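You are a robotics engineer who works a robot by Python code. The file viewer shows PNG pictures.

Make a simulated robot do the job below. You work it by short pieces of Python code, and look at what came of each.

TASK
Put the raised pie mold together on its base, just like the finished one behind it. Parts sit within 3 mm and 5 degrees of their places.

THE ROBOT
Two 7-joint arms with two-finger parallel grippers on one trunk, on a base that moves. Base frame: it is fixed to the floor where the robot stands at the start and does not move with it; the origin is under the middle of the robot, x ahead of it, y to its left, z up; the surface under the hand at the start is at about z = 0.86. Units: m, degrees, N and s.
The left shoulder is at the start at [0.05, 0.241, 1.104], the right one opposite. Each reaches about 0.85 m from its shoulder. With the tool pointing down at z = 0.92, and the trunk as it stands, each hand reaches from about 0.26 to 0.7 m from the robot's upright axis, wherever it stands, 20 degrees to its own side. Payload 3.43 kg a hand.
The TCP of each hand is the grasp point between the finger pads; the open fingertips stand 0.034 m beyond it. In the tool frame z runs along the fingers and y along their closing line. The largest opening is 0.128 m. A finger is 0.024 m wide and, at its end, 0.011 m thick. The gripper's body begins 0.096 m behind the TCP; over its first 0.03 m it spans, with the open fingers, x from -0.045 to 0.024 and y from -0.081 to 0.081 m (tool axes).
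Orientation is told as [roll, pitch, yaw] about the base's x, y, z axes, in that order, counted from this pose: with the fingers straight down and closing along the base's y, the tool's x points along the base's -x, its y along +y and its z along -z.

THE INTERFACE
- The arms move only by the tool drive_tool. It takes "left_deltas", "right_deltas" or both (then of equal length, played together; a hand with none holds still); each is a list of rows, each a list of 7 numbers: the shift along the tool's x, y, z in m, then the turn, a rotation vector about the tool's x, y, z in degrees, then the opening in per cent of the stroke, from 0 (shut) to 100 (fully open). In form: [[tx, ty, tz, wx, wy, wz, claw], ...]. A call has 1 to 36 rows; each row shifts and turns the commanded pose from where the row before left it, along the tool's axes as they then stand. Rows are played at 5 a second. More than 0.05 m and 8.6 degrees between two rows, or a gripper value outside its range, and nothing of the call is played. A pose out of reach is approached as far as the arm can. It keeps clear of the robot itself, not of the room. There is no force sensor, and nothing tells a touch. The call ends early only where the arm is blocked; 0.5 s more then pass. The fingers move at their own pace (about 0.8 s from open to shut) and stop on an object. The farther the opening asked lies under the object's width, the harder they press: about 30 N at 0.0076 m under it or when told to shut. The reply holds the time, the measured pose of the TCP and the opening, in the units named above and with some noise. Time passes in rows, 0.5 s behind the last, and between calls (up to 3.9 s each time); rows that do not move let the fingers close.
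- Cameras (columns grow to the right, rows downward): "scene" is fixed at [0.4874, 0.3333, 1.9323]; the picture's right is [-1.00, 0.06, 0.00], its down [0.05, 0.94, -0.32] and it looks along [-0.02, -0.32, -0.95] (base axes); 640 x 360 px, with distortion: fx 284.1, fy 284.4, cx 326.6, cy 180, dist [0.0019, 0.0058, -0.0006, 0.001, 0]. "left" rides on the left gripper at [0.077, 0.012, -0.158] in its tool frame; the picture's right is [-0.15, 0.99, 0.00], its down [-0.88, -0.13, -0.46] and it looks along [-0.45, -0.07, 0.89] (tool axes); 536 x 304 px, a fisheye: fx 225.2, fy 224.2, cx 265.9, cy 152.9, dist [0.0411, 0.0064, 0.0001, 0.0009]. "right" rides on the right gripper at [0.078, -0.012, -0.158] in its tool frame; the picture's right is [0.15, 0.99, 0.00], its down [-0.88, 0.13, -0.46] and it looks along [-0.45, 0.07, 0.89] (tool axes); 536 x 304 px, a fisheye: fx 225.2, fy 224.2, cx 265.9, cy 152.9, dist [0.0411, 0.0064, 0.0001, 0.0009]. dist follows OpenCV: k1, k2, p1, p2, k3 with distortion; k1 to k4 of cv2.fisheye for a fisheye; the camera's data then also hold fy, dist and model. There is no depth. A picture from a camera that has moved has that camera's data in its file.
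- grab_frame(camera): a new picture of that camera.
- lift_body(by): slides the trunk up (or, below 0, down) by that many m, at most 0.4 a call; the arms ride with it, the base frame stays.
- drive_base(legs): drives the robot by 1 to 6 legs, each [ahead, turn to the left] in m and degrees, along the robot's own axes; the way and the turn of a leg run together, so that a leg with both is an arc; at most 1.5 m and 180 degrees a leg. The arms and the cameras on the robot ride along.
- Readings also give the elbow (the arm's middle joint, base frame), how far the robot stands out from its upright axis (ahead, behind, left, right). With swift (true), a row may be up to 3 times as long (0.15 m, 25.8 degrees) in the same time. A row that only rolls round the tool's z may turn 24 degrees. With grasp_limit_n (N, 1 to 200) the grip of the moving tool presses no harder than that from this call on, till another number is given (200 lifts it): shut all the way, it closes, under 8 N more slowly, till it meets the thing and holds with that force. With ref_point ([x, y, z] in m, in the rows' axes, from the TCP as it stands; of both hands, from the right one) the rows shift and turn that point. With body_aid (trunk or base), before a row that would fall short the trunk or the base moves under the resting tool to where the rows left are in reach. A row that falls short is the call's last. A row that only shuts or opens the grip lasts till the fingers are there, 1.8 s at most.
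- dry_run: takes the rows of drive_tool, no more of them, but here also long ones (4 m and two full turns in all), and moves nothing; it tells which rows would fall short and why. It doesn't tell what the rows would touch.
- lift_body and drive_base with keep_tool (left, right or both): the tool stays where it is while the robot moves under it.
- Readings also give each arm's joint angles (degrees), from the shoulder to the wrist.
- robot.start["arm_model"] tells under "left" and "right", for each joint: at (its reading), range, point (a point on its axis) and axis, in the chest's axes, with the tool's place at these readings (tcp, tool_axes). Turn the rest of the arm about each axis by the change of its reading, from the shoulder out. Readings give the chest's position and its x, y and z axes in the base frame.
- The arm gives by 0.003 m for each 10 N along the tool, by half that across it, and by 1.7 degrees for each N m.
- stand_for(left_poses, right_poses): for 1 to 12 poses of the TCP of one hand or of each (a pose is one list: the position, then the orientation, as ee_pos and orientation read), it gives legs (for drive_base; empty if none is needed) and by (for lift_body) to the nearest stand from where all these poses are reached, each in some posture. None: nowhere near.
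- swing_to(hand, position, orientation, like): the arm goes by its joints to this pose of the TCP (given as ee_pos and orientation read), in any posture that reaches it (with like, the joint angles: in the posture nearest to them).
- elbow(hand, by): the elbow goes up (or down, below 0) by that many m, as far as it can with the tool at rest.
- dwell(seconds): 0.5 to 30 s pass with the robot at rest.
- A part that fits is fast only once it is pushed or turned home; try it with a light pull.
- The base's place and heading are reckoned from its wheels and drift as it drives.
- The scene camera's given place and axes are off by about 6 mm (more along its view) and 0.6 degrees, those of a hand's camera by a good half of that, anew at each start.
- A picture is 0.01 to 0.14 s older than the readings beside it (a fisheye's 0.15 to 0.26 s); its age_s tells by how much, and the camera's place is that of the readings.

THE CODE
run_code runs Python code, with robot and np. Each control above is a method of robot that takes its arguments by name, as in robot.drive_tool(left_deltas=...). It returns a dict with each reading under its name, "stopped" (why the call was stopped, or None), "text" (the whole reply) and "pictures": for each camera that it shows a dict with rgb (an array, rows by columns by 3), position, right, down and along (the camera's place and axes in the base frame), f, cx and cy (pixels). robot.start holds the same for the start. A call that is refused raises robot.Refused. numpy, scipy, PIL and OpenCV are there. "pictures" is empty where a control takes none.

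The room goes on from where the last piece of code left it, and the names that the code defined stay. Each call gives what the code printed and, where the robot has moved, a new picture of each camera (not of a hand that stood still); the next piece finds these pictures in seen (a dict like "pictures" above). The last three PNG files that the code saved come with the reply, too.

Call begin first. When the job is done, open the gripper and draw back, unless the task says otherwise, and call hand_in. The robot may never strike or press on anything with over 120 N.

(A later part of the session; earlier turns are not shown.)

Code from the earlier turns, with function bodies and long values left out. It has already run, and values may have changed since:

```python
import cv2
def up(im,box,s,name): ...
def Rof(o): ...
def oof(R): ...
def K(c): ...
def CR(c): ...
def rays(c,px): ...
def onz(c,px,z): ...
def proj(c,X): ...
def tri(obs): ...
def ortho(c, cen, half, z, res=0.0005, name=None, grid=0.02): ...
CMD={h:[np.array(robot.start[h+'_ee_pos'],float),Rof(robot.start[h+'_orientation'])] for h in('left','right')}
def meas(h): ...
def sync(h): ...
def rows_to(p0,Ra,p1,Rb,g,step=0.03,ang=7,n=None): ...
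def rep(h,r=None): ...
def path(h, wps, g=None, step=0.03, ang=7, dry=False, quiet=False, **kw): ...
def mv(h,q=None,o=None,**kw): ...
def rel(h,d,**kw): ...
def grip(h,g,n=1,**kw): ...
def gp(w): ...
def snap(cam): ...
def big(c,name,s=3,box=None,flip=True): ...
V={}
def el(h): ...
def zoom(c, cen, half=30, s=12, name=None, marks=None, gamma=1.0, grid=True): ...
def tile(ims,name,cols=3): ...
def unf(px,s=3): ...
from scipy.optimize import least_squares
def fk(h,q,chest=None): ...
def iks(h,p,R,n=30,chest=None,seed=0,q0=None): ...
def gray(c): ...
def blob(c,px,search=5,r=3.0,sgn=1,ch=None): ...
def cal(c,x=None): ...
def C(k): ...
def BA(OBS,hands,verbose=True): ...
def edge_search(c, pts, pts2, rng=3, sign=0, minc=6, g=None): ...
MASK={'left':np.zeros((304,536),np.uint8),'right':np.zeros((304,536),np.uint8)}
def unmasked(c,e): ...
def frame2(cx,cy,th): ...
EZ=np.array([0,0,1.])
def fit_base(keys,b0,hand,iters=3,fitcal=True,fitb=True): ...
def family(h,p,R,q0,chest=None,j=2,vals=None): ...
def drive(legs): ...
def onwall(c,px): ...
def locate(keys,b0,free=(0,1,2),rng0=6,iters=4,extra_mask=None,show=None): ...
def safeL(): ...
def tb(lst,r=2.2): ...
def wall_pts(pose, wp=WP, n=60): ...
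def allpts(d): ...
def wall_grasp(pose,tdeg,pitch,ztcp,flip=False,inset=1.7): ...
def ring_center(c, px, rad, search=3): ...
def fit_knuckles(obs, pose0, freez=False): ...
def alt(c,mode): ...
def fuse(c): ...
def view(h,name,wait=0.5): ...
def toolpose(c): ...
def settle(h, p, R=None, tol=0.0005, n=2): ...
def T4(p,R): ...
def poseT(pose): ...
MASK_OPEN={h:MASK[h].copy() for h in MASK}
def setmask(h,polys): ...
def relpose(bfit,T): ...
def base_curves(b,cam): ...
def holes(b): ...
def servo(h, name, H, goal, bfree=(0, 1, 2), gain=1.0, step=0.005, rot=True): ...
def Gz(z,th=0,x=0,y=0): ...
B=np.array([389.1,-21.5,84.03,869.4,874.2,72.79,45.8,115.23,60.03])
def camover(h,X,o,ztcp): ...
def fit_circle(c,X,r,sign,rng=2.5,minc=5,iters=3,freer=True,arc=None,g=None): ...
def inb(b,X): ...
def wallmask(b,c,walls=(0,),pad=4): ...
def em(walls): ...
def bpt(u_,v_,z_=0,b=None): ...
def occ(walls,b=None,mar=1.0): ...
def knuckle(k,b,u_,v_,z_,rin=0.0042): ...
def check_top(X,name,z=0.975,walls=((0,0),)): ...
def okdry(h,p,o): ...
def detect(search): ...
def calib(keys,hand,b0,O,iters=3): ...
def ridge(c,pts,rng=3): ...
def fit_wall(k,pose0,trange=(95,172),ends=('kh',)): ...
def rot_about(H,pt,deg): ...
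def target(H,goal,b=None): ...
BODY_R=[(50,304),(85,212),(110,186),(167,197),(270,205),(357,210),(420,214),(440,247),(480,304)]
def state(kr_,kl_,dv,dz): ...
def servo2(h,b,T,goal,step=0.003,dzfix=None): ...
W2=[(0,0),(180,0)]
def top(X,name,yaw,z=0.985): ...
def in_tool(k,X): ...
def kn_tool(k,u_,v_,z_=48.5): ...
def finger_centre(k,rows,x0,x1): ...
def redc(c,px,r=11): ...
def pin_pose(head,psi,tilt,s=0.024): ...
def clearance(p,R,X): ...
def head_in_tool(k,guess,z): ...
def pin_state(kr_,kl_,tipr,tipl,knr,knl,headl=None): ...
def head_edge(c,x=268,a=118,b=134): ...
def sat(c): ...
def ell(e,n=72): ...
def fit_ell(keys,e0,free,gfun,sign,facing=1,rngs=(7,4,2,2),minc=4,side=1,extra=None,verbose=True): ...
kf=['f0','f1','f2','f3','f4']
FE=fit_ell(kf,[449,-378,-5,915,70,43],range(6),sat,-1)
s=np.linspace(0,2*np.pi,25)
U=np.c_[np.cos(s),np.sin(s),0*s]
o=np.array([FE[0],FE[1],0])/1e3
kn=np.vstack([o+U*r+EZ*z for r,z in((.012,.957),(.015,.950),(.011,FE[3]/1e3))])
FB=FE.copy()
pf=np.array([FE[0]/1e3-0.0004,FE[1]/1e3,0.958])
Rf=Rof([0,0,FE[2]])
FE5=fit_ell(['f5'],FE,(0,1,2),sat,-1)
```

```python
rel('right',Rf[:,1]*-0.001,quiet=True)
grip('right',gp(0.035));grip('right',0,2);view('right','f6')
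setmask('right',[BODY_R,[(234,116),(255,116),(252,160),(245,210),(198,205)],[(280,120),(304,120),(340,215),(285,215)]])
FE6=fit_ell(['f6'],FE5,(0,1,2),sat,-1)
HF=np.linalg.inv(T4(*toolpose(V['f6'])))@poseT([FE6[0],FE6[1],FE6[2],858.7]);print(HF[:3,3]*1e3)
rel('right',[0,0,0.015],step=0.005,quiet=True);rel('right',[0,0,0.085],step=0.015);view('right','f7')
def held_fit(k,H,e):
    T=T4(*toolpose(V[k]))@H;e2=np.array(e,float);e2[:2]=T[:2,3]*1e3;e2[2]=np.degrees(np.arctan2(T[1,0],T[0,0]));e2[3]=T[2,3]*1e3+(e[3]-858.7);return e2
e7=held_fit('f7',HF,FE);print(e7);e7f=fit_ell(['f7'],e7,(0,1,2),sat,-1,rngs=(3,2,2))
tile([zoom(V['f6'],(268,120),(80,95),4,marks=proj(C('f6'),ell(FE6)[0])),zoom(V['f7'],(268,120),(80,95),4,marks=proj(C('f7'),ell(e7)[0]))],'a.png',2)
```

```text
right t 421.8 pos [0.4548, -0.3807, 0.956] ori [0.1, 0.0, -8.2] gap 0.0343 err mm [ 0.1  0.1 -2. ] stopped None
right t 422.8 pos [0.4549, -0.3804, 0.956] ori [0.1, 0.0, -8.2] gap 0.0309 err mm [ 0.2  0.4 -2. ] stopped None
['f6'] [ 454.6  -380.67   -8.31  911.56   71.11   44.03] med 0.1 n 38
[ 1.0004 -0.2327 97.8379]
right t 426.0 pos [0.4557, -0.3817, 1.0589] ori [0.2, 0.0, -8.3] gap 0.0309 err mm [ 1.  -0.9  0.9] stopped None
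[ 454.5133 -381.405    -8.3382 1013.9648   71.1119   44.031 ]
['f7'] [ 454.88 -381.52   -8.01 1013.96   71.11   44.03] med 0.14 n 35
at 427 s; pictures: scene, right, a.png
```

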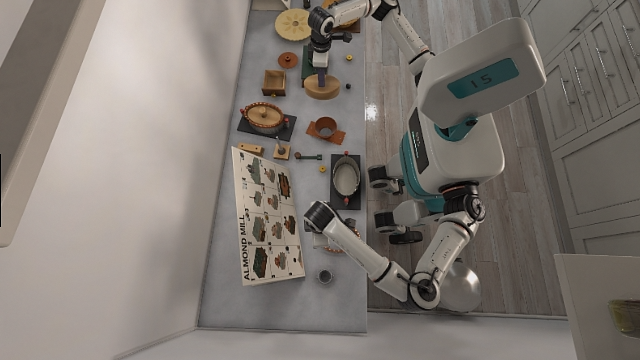

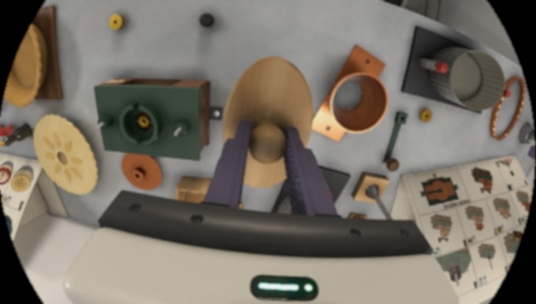

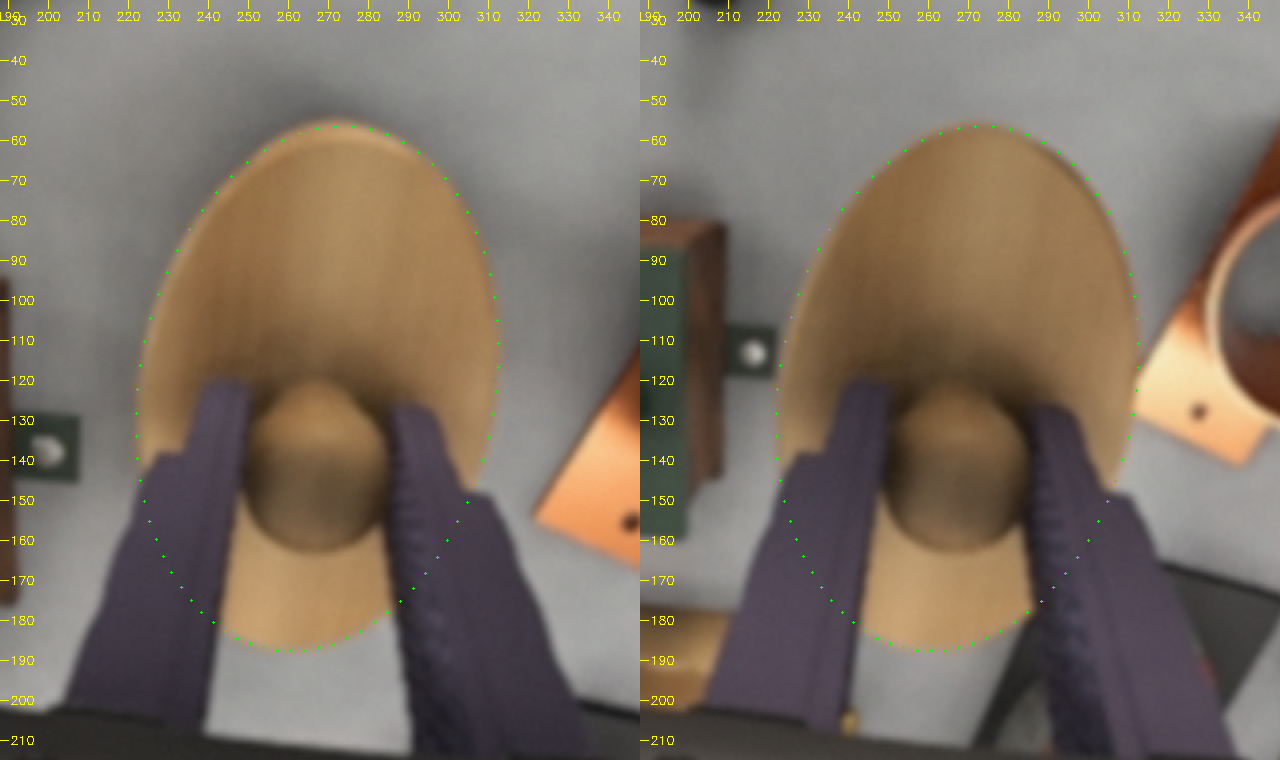

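```python
pq,Rq=target(HF,Gz(4.8));print(pq,oof(Rq))
path('right',[([0.44,-0.22,1.062],[0,0,35]),(pq+[0,0,0.09],Rq)],step=0.02,ang=6);el('right')
mv('right',pq+[0,0,0.068],step=0.01)
mv('left',[0.47,0.17,1.0],[0,0,0],quiet=True)
view('right','f8');view('left','f8l')
def occF(eF):
    def f(k,j,X,e):
        c=C(k);m=np.zeros((304,536),np.uint8);lo_=eF.copy();lo_[3]-=53
        cv2.fillConvexPoly(m,cv2.convexHull(np.vstack([proj(c,ell(eF)[0]),proj(c,ell(lo_)[0])]).round().astype(np.int32)),1);m=cv2.dilate(m,np.ones((7,7),np.uint8))
        return occ(W2,mar=2)(k,j,X,e)&(m[np.clip(e[:,1].round().astype(int),0,303),np.clip(e[:,0].round().astype(int),0,535)]==0)&(j>0)
    return f
def fstate(k):
    e=held_fit(k,HF,FE);b=locate([k],B,(0,1,2,3),extra_mask=occF(e),rng0=3);T=T4(*toolpose(V[k]))@HF;print('  former in base frame',relpose(b,T));return b,T
b,T=fstate('f8')
c=C('f8');tile([zoom(c,(268,100),(90,100),4,marks=np.vstack([proj(c,X) for X,N,sg in base_curves(b,c)[1:]])),zoom(V['f8l'],(110,90),(100,90),4)],'a.png',2)
```

```text
[ 0.389  -0.0214  0.9716] [ 0.0965 -0.0369 84.1721]
right t 431.0 pos [0.39, -0.0211, 1.0627] ori [0.2, -0.1, 84.4] gap 0.0309 err mm [1.  0.3 1.1] stopped None
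  elbow [0.3462, -0.3134, 1.24] q [115.9, 5.5, -83.7, 86.6, 115.8, -99.5, 0.9] out [0.532, 0.28, 0.516, 0.306] chest [0.0177, -0.0652, 1.1027]
right t 431.9 pos [0.3896, -0.0216, 1.0385] ori [0.3, -0.1, 84.3] gap 0.0309 err mm [ 0.6 -0.2 -1.1] stopped None
['f8'] [388.86 -22.08  83.95 867.33 874.2 ] rms 0.1 n 37
  former in base frame (array([ 0.29, -0.31, 74.44]), array([ 0.22, -0.09,  0.17]))
at 434 s; pictures: scene, right, left, a.png
```

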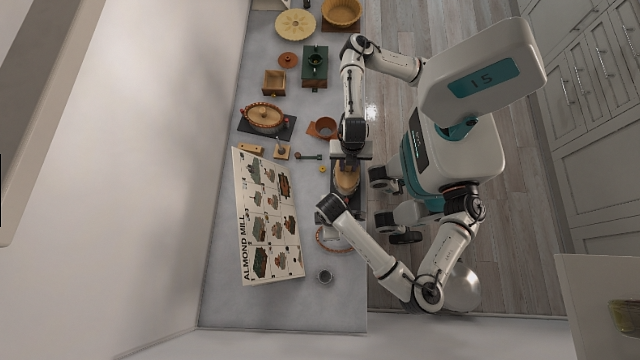

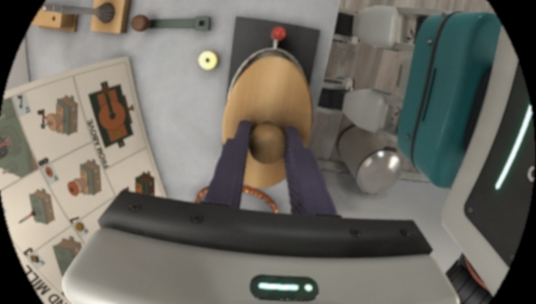

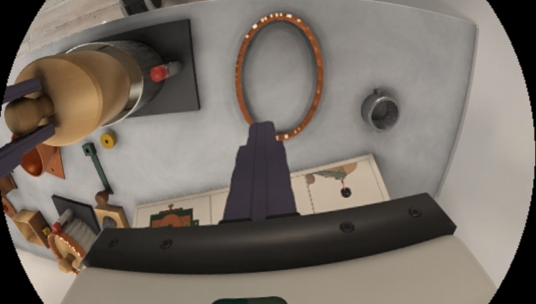

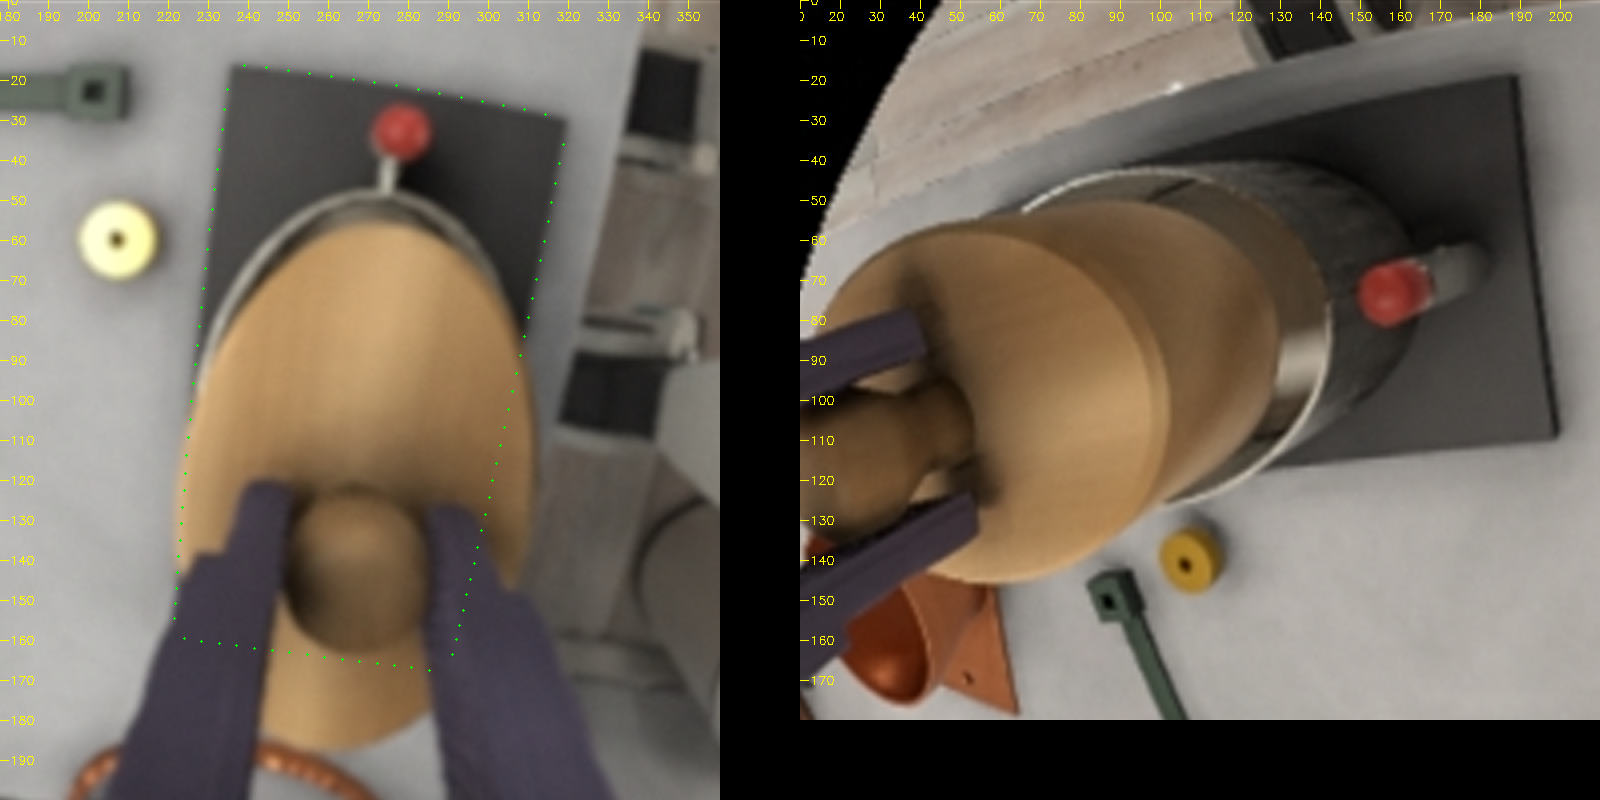

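```python
for dz in(0.045,0.02,0.004):
    q=CMD['right'][0].copy();q[2]=pq[2]+dz;mv('right',q,step=0.006);view('right','f9');b,T=fstate('f9')
    if meas('right')[0][2]-q[2]>0.0025: break
view('left','f9l')
c=C('f9');tile([zoom(c,(268,105),(90,100),4),zoom(V['f9l'],(110,90),(100,90),4)],'a.png',2)
```

```text
right t 434.8 pos [0.3895, -0.0228, 1.0172] ori [0.3, -0.1, 84.3] gap 0.0309 err mm [ 0.5 -1.4  0.6] stopped None
['f9'] [389.   -22.96  84.04 867.99 874.2 ] rms 0.09 n 38
  former in base frame (array([-0.71, -0.04, 51.41]), array([ 0.25, -0.03,  0.12]))
right t 436.6 pos [0.3895, -0.0209, 0.9945] ori [0.3, -0.1, 84.3] gap 0.0309 err mm [0.5 0.5 2.9] stopped None
['f9'] [389.46 -22.17  84.04 869.03 874.2 ] rms 0.08 n 40
  former in base frame (array([ 0.59,  0.15, 27.64]), array([ 0.2 , -0.09,  0.13]))
at 438 s; pictures: scene, right, a.png
```

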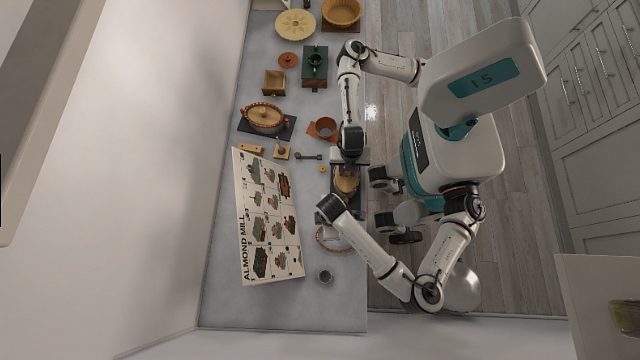

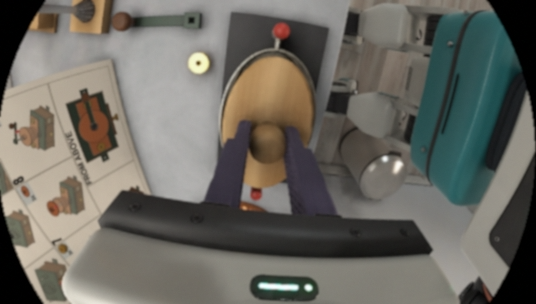

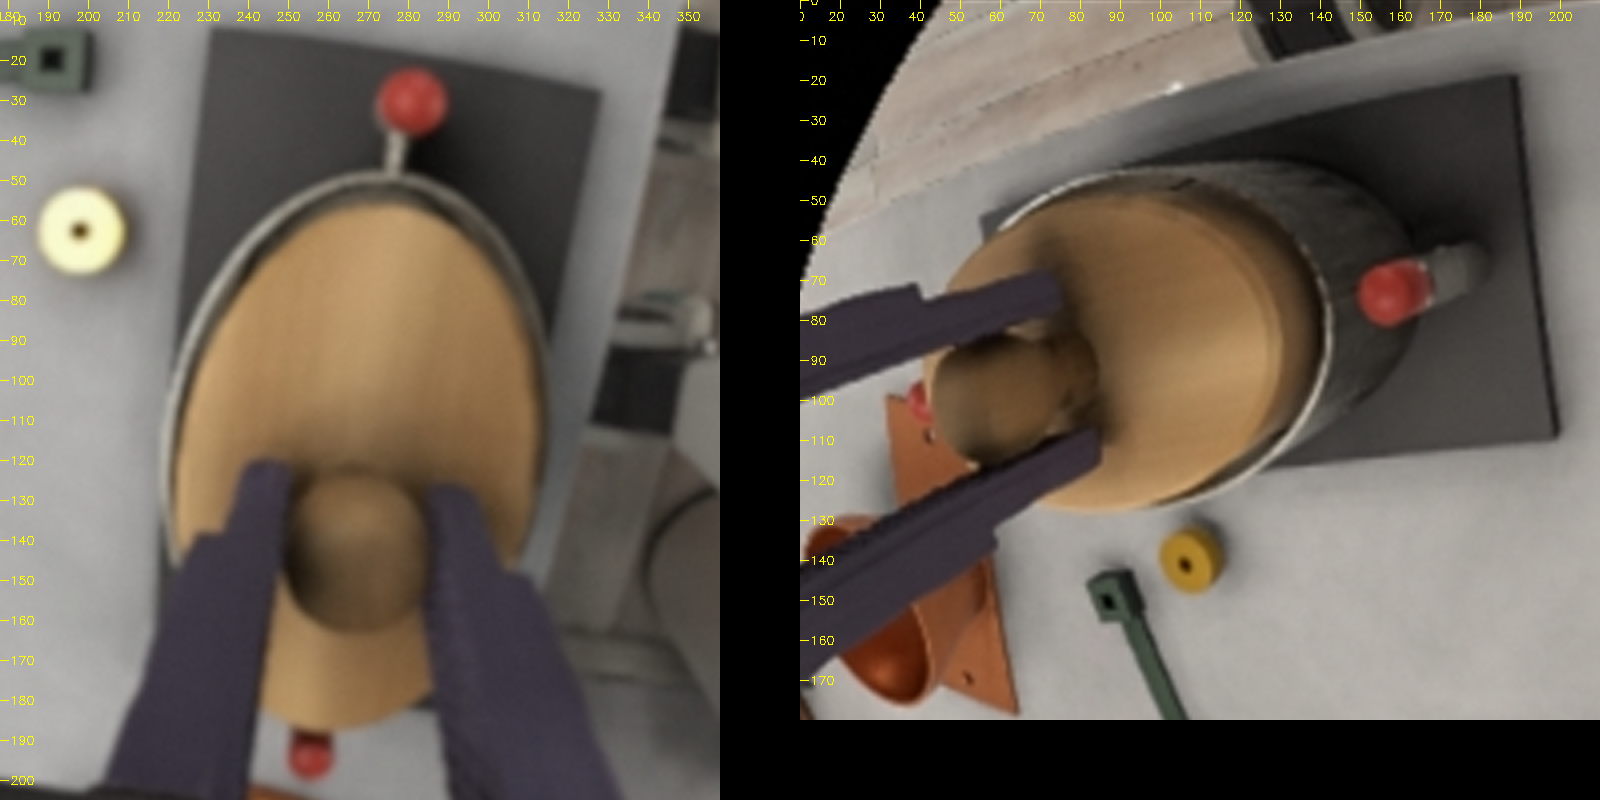

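```python
for dz in(0.014,0.008,0.003,0.0005,-0.0015):
    q=CMD['right'][0].copy();q[2]=pq[2]+dz;mv('right',q,step=0.004);view('right','f9');b,T=fstate('f9')
    if meas('right')[0][2]-q[2]>0.0035: break
view('left','f9l')
c=C('f9');tile([zoom(c,(268,105),(90,100),4),zoom(V['f9l'],(110,90),(100,90),4)],'a.png',2)
```

```text
right t 438.3 pos [0.3895, -0.0238, 0.9875] ori [0.2, -0.1, 84.3] gap 0.0309 err mm [ 0.5 -2.4  1.9] stopped None
['f9'] [389.02 -22.95  84.14 869.24 874.2 ] rms 0.11 n 40
  former in base frame (array([-0.58,  0.54, 20.15]), array([ 0.23, -0.06,  0.08]))
right t 439.5 pos [0.3897, -0.0215, 0.9803] ori [0.3, -0.1, 84.3] gap 0.0309 err mm [ 0.7 -0.1  0.7] stopped None
['f9'] [389.83 -22.46  83.99 867.63 874.2 ] rms 0.1 n 40
  former in base frame (array([ 0.17,  0.48, 14.6 ]), array([ 0.2 , -0.06,  0.18]))
right t 440.9 pos [0.389, -0.0219, 0.9758] ori [0.3, -0.1, 84.3] gap 0.0309 err mm [-0.  -0.5  1.2] stopped None
['f9'] [388.98 -22.85  84.06 868.56 874.2 ] rms 0.13 n 38
  former in base frame (array([0.27, 0.74, 9.91]), array([ 0.2 , -0.01,  0.12]))
right t 441.8 pos [0.3885, -0.0217, 0.9728] ori [0.3, -0.1, 84.3] gap 0.0309 err mm [-0.5 -0.3  0.7] stopped None
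['f9'] [388.99 -22.46  84.06 868.25 874.2 ] rms 0.1 n 38
  former in base frame (array([0.25, 0.6 , 6.46]), array([ 0.22, -0.04,  0.14]))
right t 442.9 pos [0.388, -0.0217, 0.9721] ori [0.3, -0.1, 84.3] gap 0.0309 err mm [-1.  -0.3  2. ] stopped None
['f9'] [388.65 -23.33  84.1  868.48 874.2 ] rms 0.08 n 37
  former in base frame (array([0.35, 0.88, 5.14]), array([0.2 , 0.03, 0.11]))
at 444 s; pictures: scene, right, a.png
```

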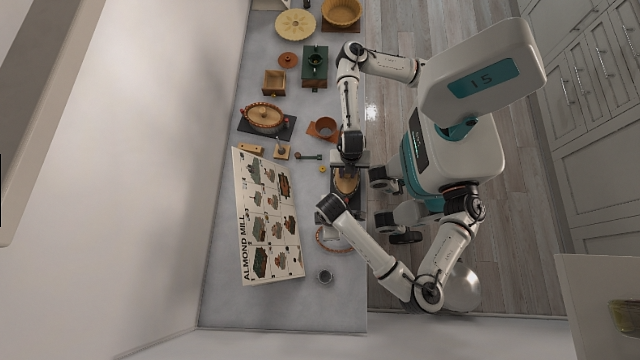

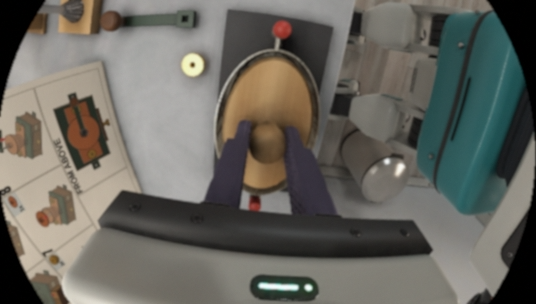

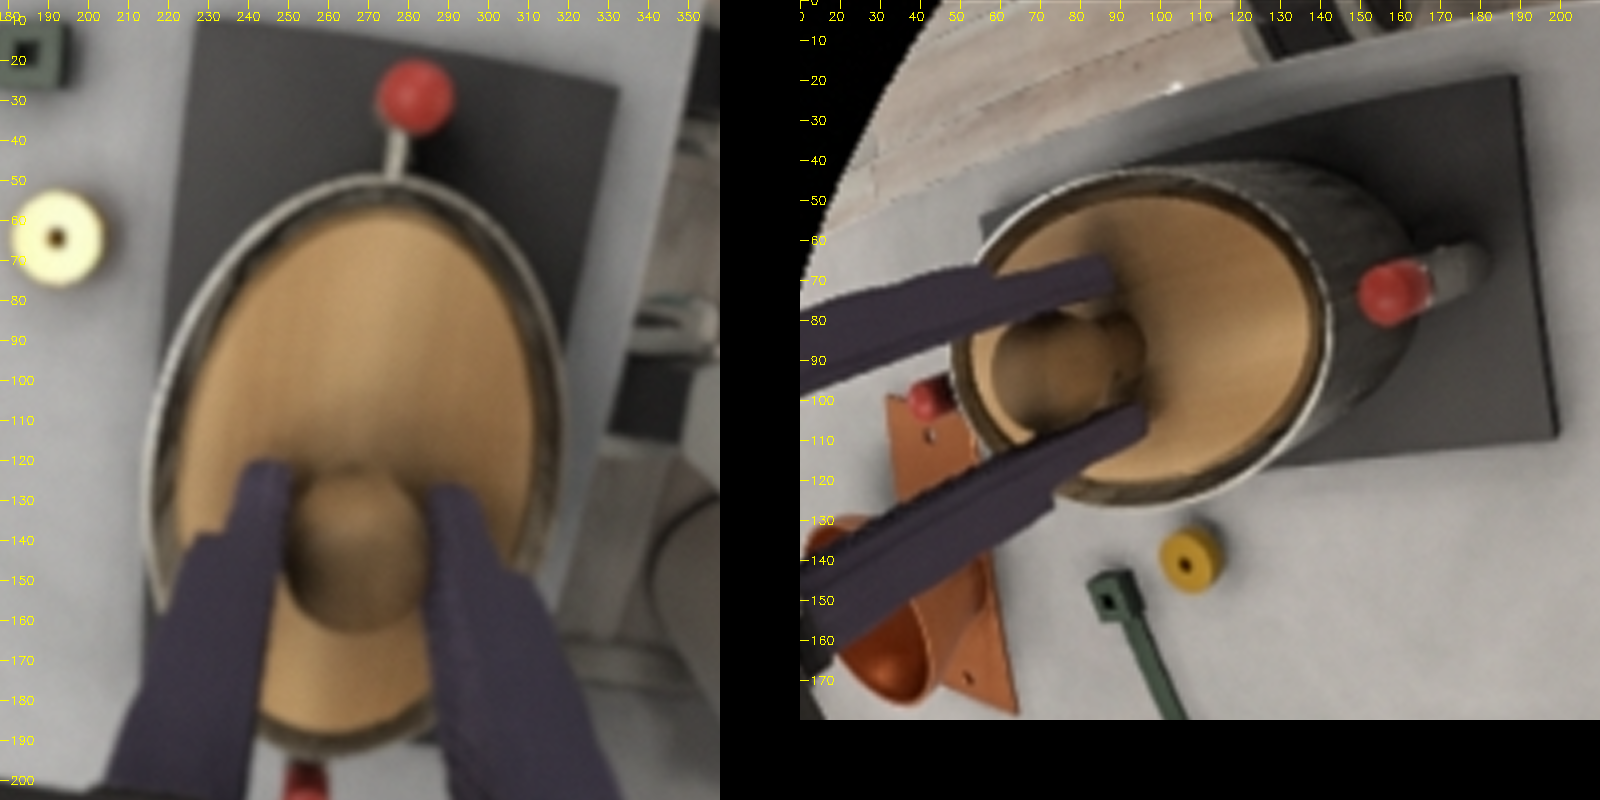

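```python
rel('right',[0,0,0.001],quiet=True);grip('right',gp(0.04));grip('right',gp(0.05))
rel('right',[0,0,0.04],step=0.01,quiet=True);rel('right',[0,0,0.04],quiet=True);view('right','f10')
mv('right',[0.45,-0.30,1.06],[0,0,40]);el('right')
grip('left',100);MASK['left']=MASK_OPEN['left']
for i,(p,o) in enumerate([([0.47,0.19,0.97],[0,0,0]),([0.42,0.19,0.96],[0,-20,0]),([0.44,0.17,1.0],[0,-25,80]),([0.44,0.20,0.99],[0,0,85])]):
    if not okdry('left',p,o): continue
    mv('left',p,o,quiet=True);el('left');view('left','g%d'%(i+1))
    if not safeL(): break
tile([zoom(V[k],proj(C(k),[0.437,0.194,0.865])[0],(95,75),5) for k in('g1','g2','g3','g4') if k in V],'a.png',2)
```

```text
right t 445.0 pos [0.3881, -0.0229, 0.9728] ori [0.2, -0.1, 84.3] gap 0.0399 err mm [-0.9 -1.5  1.7] stopped None
right t 445.8 pos [0.3881, -0.0215, 0.9719] ori [0.2, -0.1, 84.3] gap 0.05 err mm [-0.9 -0.1  0.8] stopped None
right t 451.0 pos [0.4492, -0.2993, 1.0613] ori [0.0, 0.0, 40.3] gap 0.05 err mm [-0.8  0.7  1.3] stopped None
  elbow [0.2674, -0.5202, 1.2081] q [117.9, 48.0, -91.0, 98.8, 112.1, -106.3, 14.0] out [0.501, 0.28, 0.521, 0.521] chest [0.0189, -0.0656, 1.1022]
left t 452.1 pos [0.4693, 0.1701, 1.0007] ori [0.0, -0.1, -0.2] gap 0.1279 err mm [-0.7  0.1  0.7] stopped None
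  elbow [0.2623, 0.4018, 1.1799] q [113.1, 50.4, -101.5, 101.5, -74.6, 93.3, -130.7] out [0.502, 0.28, 0.534, 0.521] chest [0.019, -0.0656, 1.1022]
  elbow [0.1924, 0.4527, 1.1681] q [117.9, 65.8, -103.9, 132.2, -92.2, 82.4, -114.5] out [0.491, 0.28, 0.578, 0.521] chest [0.0171, -0.0663, 1.1031]
  elbow [0.287, 0.3378, 1.2506] q [124.9, 34.4, -111.3, 109.2, -77.3, 102.1, -33.8] out [0.505, 0.28, 0.468, 0.521] chest [0.0168, -0.0662, 1.1028]
  elbow [0.2384, 0.4157, 1.198] q [121.1, 54.1, -106.4, 107.2, -70.6, 93.5, -44.9] out [0.507, 0.28, 0.549, 0.521] chest [0.0169, -0.0663, 1.1028]
at 460 s; pictures: scene, right, left, a.png
```

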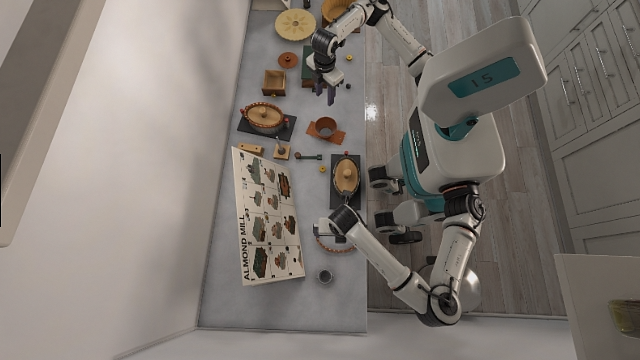

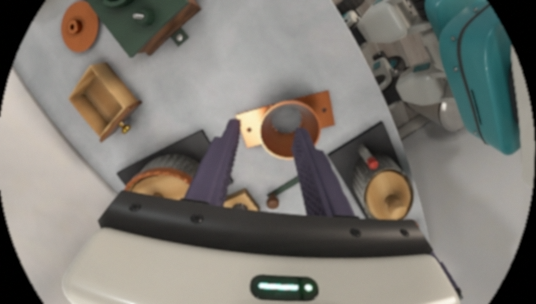

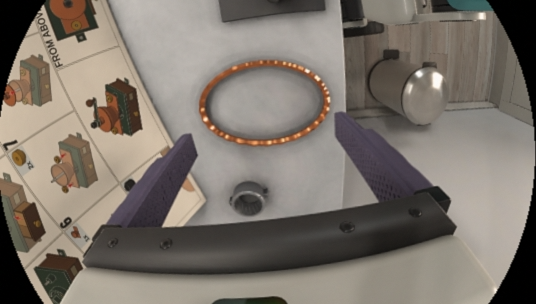

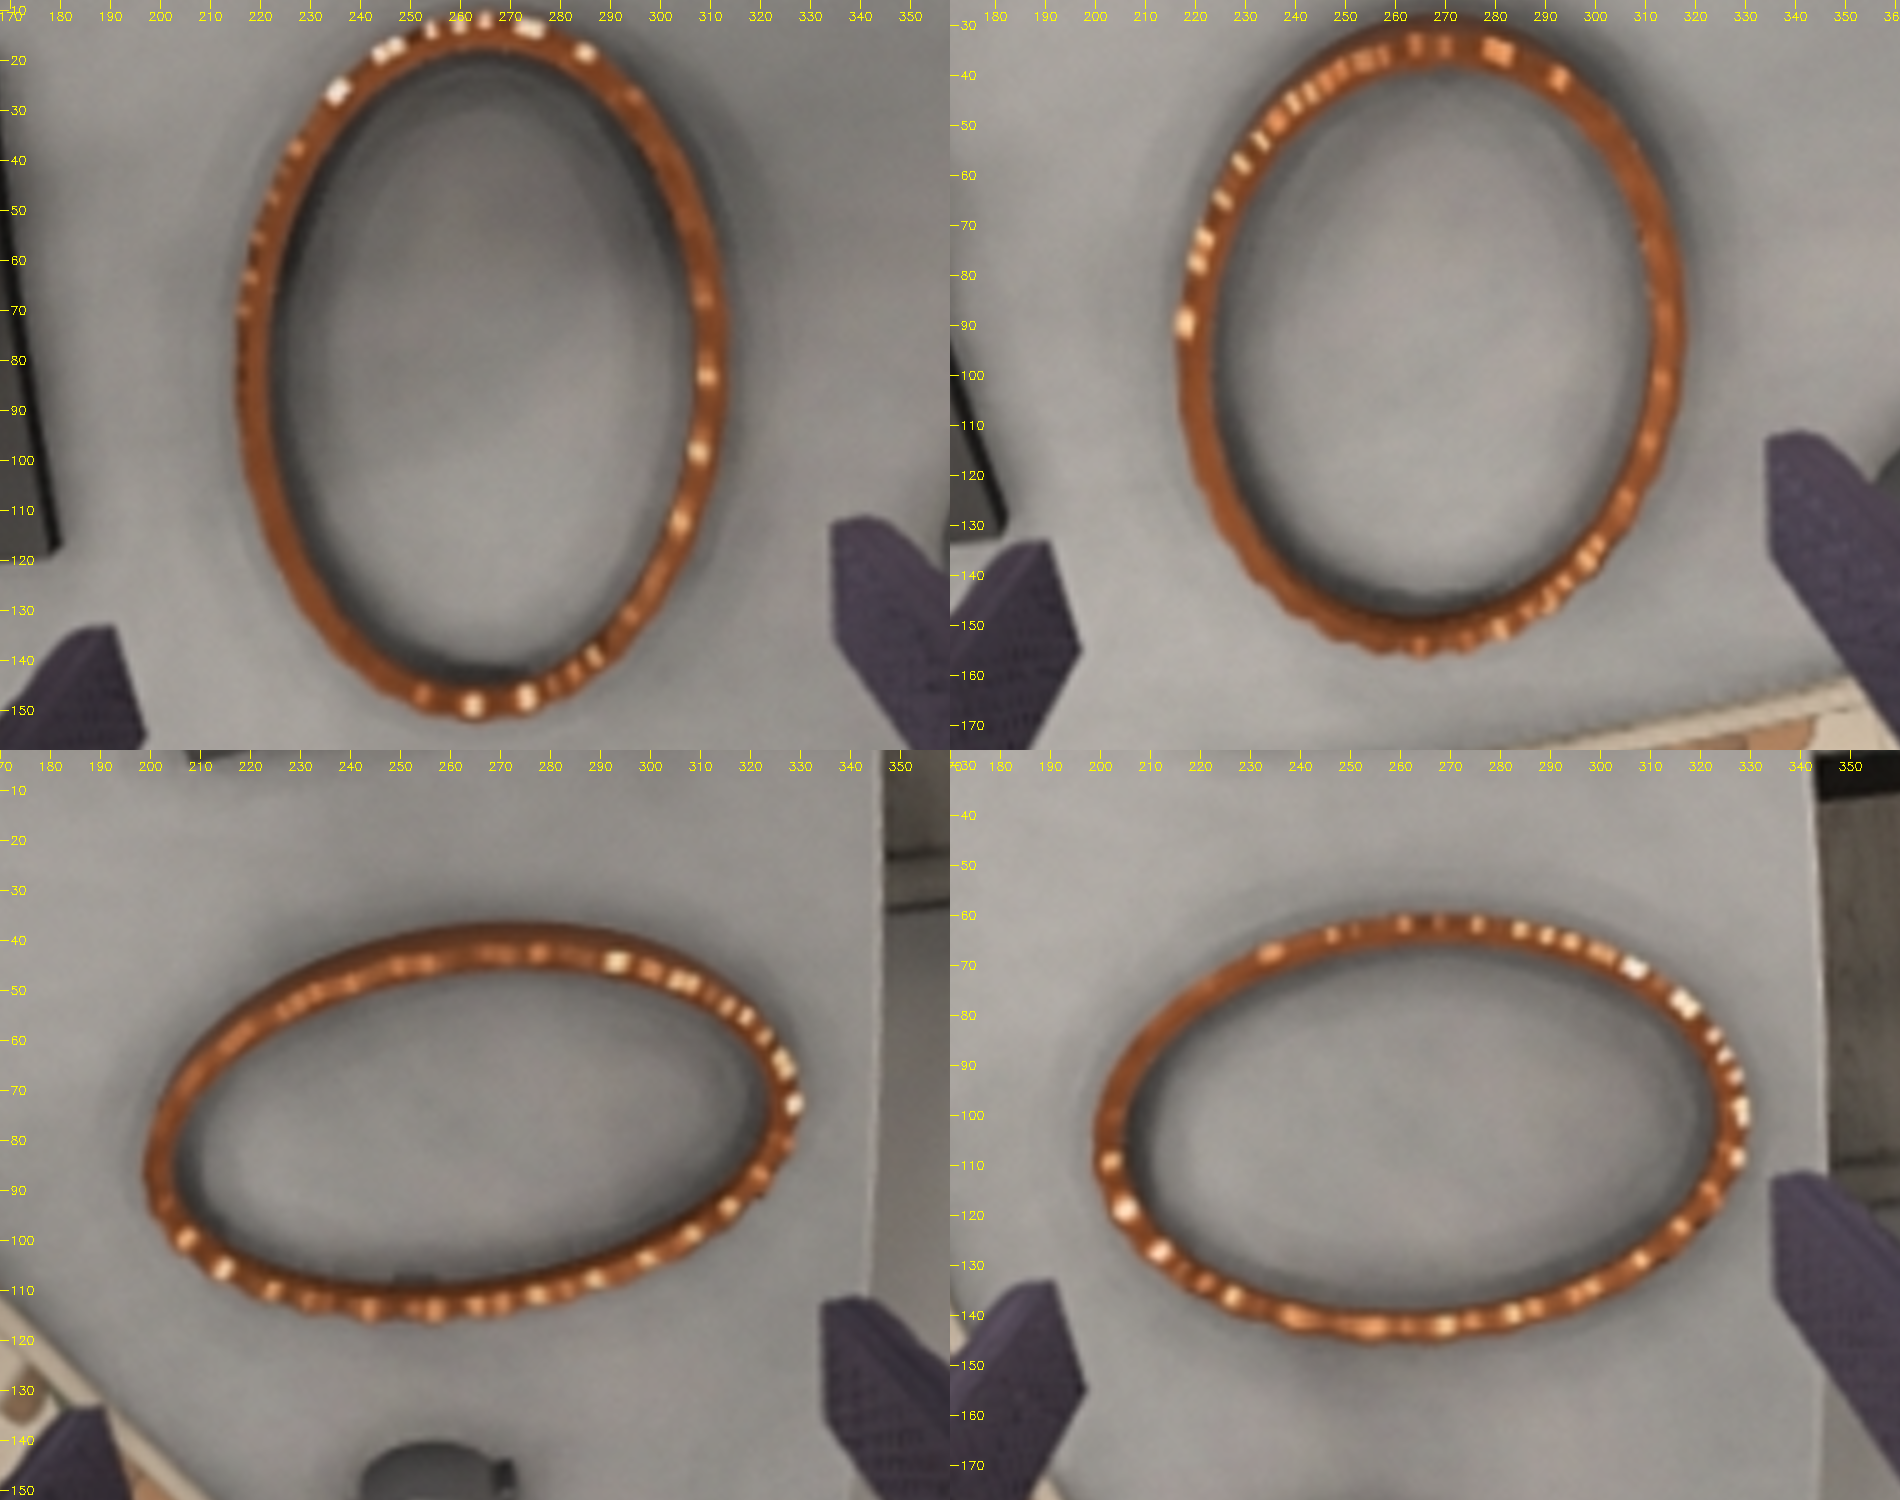

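```python
def chroma(c):
    im=cv2.GaussianBlur(c['rgb'].astype(np.float32),(0,0),0.6);return 150*(im[...,0]-im[...,2])/(im[...,0]+im[...,2]+20)
kg=['g1','g2','g3','g4']
RO=fit_ell(kg,[439,193,-8,873,82,55],range(6),sat,-1,rngs=(5,3,2,2))
RI=fit_ell(kg,RO-[0,0,0,0,6,6],range(6),sat,1,facing=-1,rngs=(3,2,2),minc=3) 
RI=fit_ell(['g1','g4'],RO-[0,0,0,3,6,6],(4,5),sat,1,facing=0,rngs=(3,2,2),minc=3) 
RB=fit_ell(['g2','g3','a3','wl0'][:2],RO-[0,0,0,14,0,0],(3,),sat,-1,facing=-1,rngs=(3,2,2),minc=2)
tile([zoom(V[k],proj(C(k),[0.437,0.194,0.865])[0],(85,75),6,marks=proj(C(k),np.vstack([ell(RO)[0],ell(RB)[0],ell(RI)[0]]))) for k in('g2','g3')],'b.png',2)
```

```text
['g1', 'g2', 'g3', 'g4'] [439.28 195.28  -9.59 873.59  81.83  54.77] med 0.27 n 223
['g1', 'g2', 'g3', 'g4'] [440.09 195.75  -8.63 870.84  75.45  48.03] med 0.16 n 70
['g1', 'g4'] [439.28 195.28  -9.59 870.59  74.94  48.19] med 0.22 n 144
['g2', 'g3'] [439.28 195.28  -9.59 862.85  81.83  54.77] med 0.54 n 32
at 460 s; pictures: none, as the robot has not moved
```

View /workdir/runs/start0/b.png

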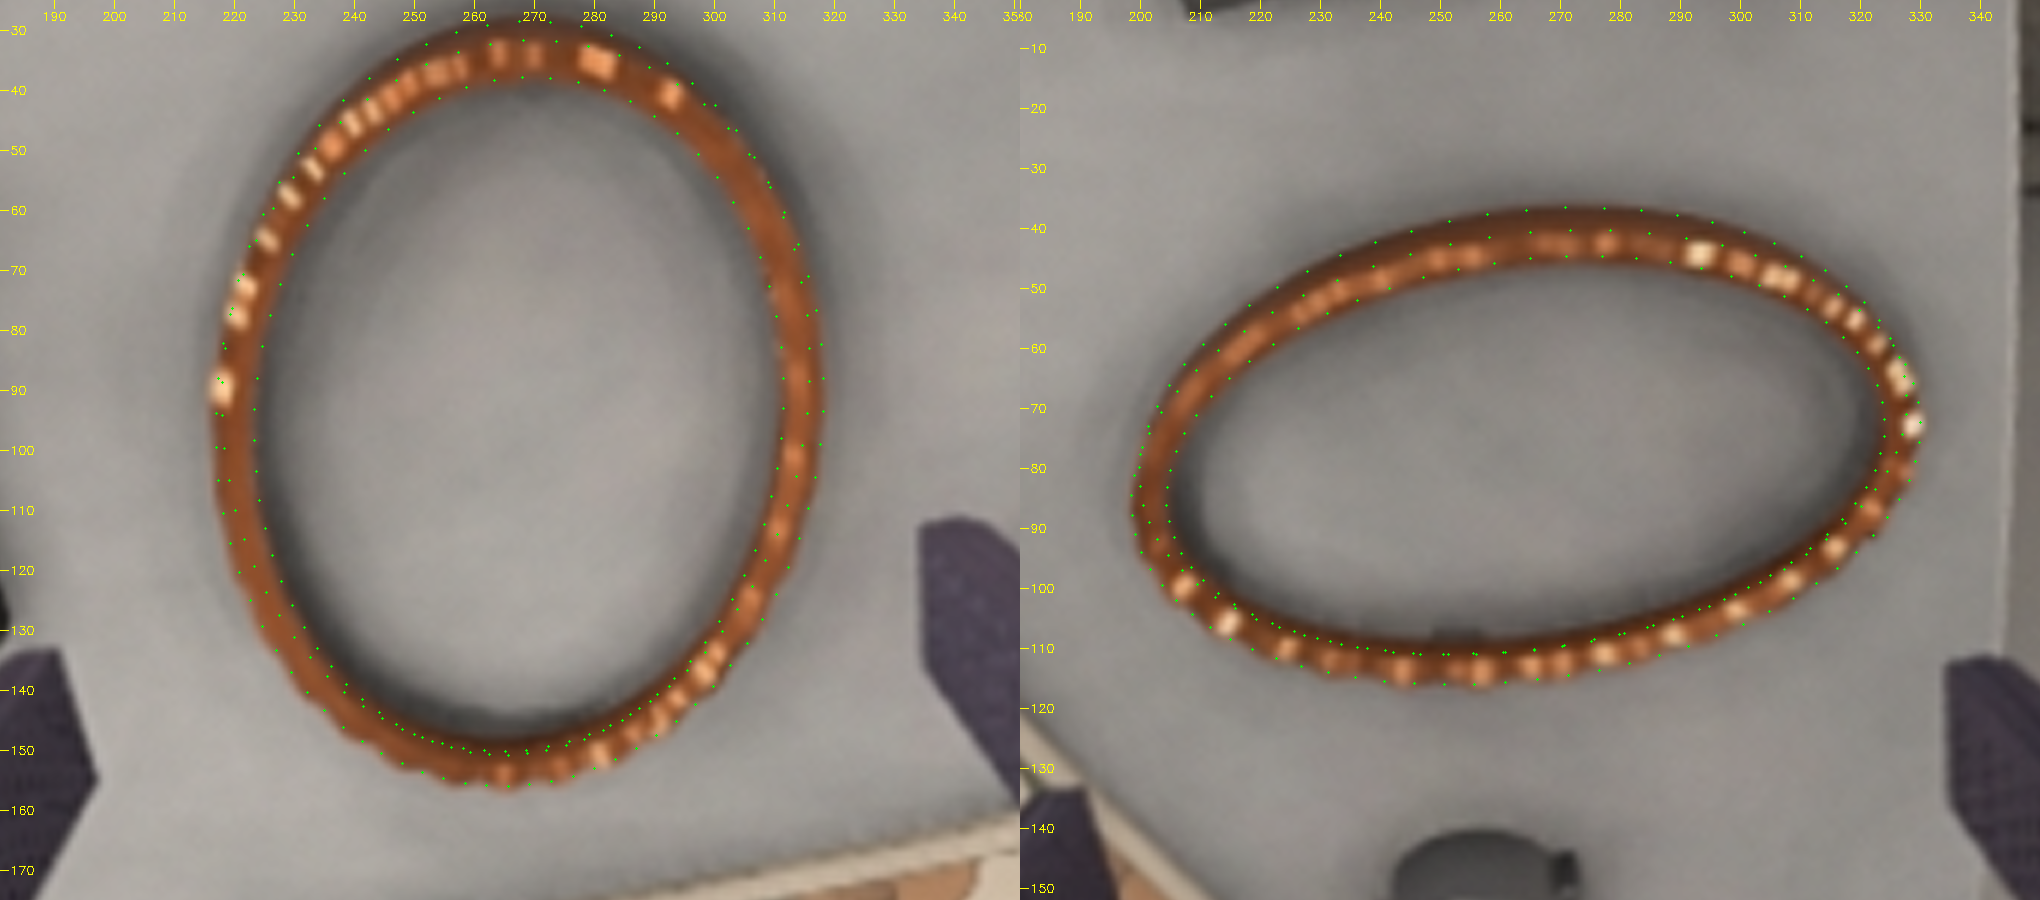

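```python
o,u,v=frame2(RO[0]/1e3,RO[1]/1e3,RO[2])
ims=[]
for sg in(1,-1):
    X=o+sg*v*0.05+EZ*0.864
    for k in('g3','g4','g1','g2','a1','a2','cl1','cl5','cl6','cl12','b1','cl11','wl0','pn3','p3','g0'):
        c=C(k);p=proj(c,X)[0]
        if 10<p[0]<526 and 5<p[1]<230:
            im=zoom(c,p,14,8,gamma=0.6,grid=False);cv2.putText(im,k+(' +v' if sg>0 else ' -v'),(2,12),0,0.45,(255,255,0),1);ims.append(im)
tile(ims,'c.png',8)
```

```text
at 460 s; pictures: c.png
```

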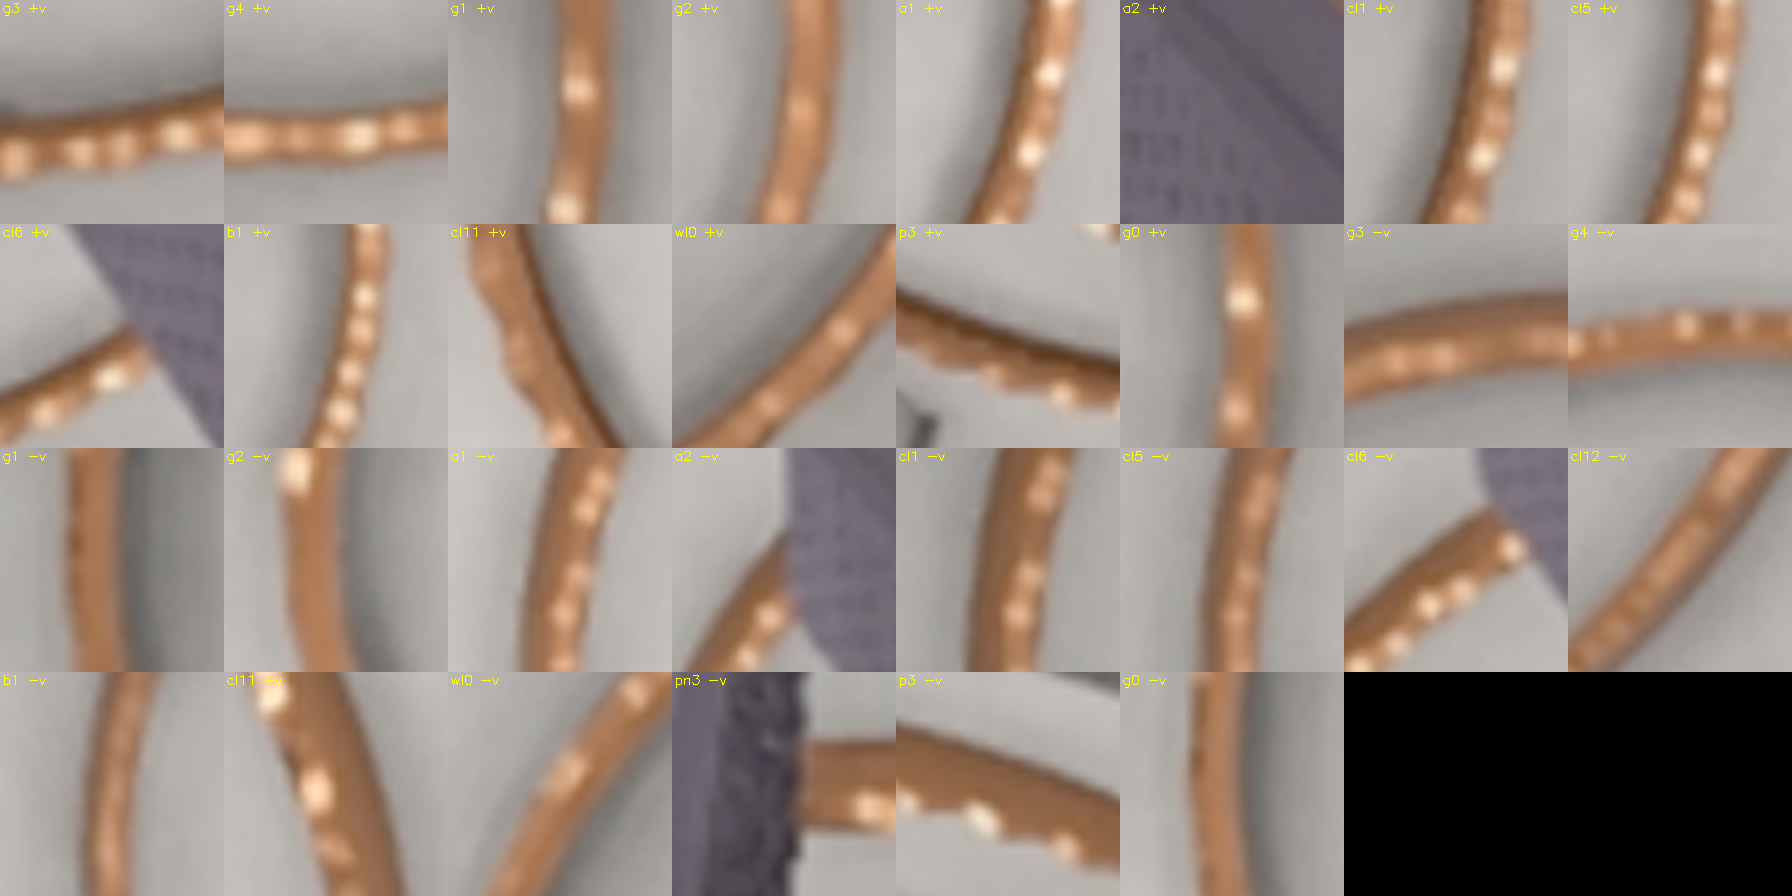

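```python
X=onz(C('g3'),(253,107),0.860)[0];print(X)
ims=[]
for k in('g3','g4','a1','a3','cl1','cl5','cl6','cl11','cl2','p1','p3','p6','w1','wl0','cr2','cr5'):
    c=C(k);p=proj(c,X)[0]
    if 10<p[0]<526 and 5<p[1]<230:
        im=zoom(c,p,14,8,gamma=0.6,grid=False);cv2.putText(im,k,(2,12),0,0.45,(255,255,0),1);ims.append(im)
tile(ims,'d.png',8)
MASK['right']=MASK_OPEN['right']
km=['m1','m2','m3']
MO=fit_ell(km,[699,-306,-15.5,940,81.8,54.8],(0,1,2,3),lambda c:cv2.GaussianBlur(c['rgb'][...,0].astype(np.float32)-c['rgb'][...,1],(0,0),0.6),-1,rngs=(6,3,2,2),minc=2)
lo_=MO.copy();lo_[3]-=14.5
tile([zoom(V[k],proj(C(k),[0.7,-0.306,0.92])[0],(85,70),5,marks=proj(C(k),np.vstack([ell(MO)[0],ell(lo_)[0]]))) for k in km[1:]],'e.png',2)
```

```text
[0.4691 0.2386 0.86  ]
['m1', 'm2', 'm3'] [ 695.23 -308.71  -17.14  938.34   81.8    54.8 ] med 0.35 n 112
at 460 s; pictures: d.png, e.png
```

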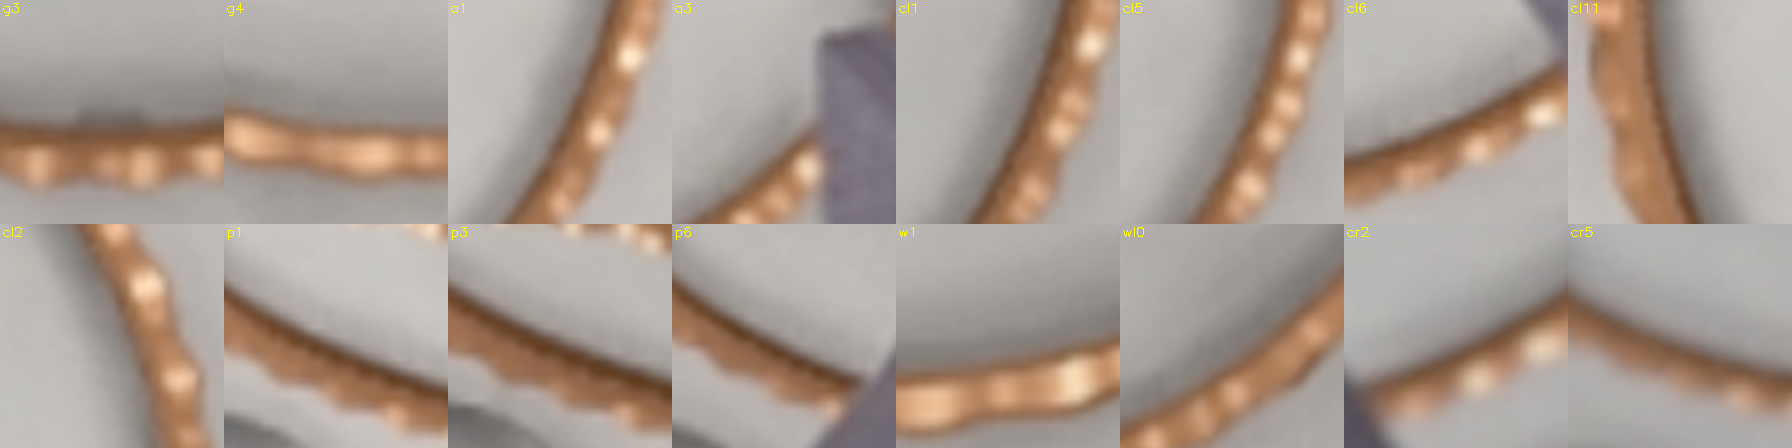

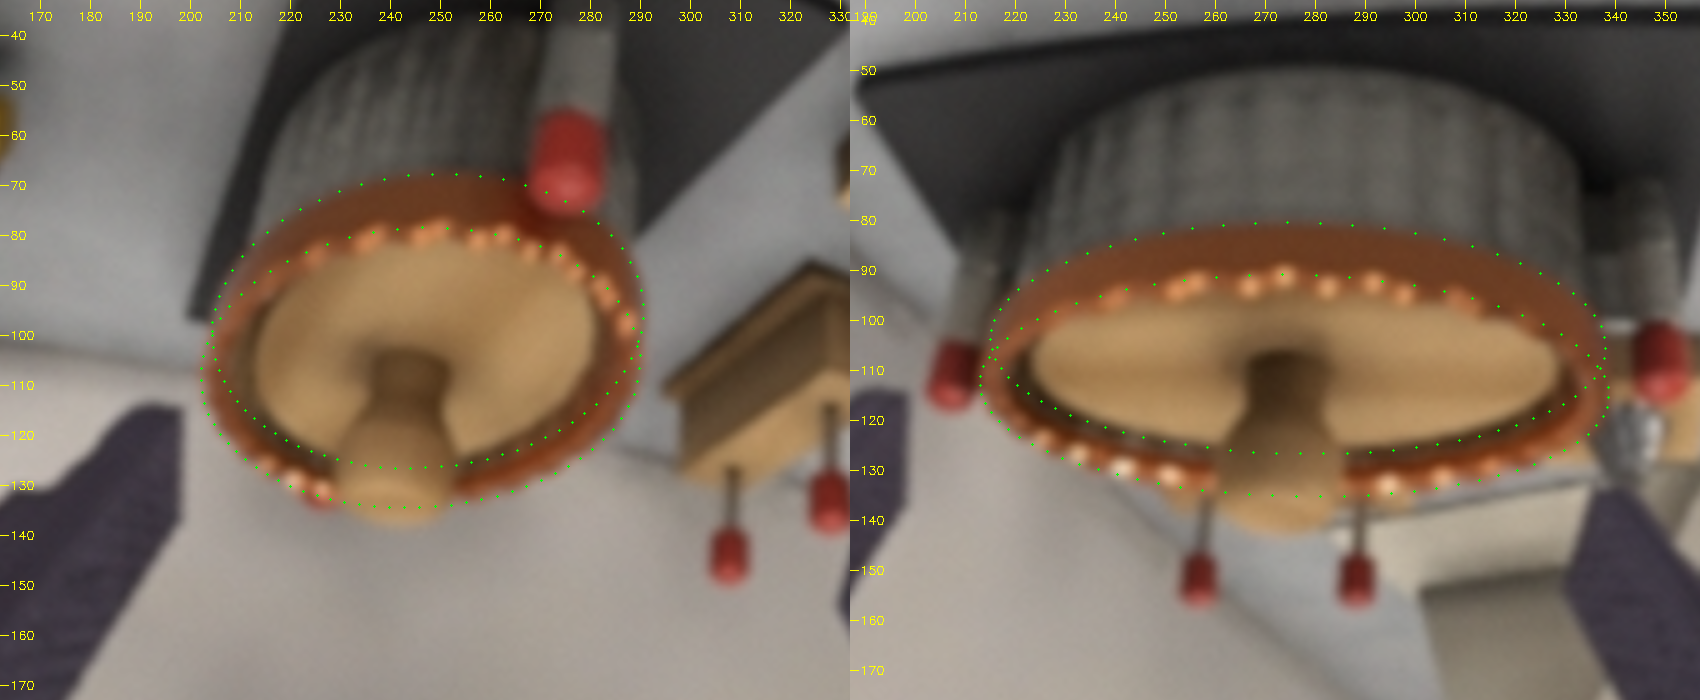

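```python
import inspect
from PIL import Image
a=robot.grab_frame(camera='scene'); b_=robot.grab_frame(camera='left')
Image.fromarray(a['pictures']['scene']['rgb']).resize((1280,720),Image.LANCZOS).save('s_now.png')
Image.fromarray(b_['pictures']['left']['rgb']).resize((1072,608),Image.LANCZOS).save('l_now.png')
print(b_['text'])
```

```text
taken
at 460 s; pictures: s_now.png, l_now.png
```

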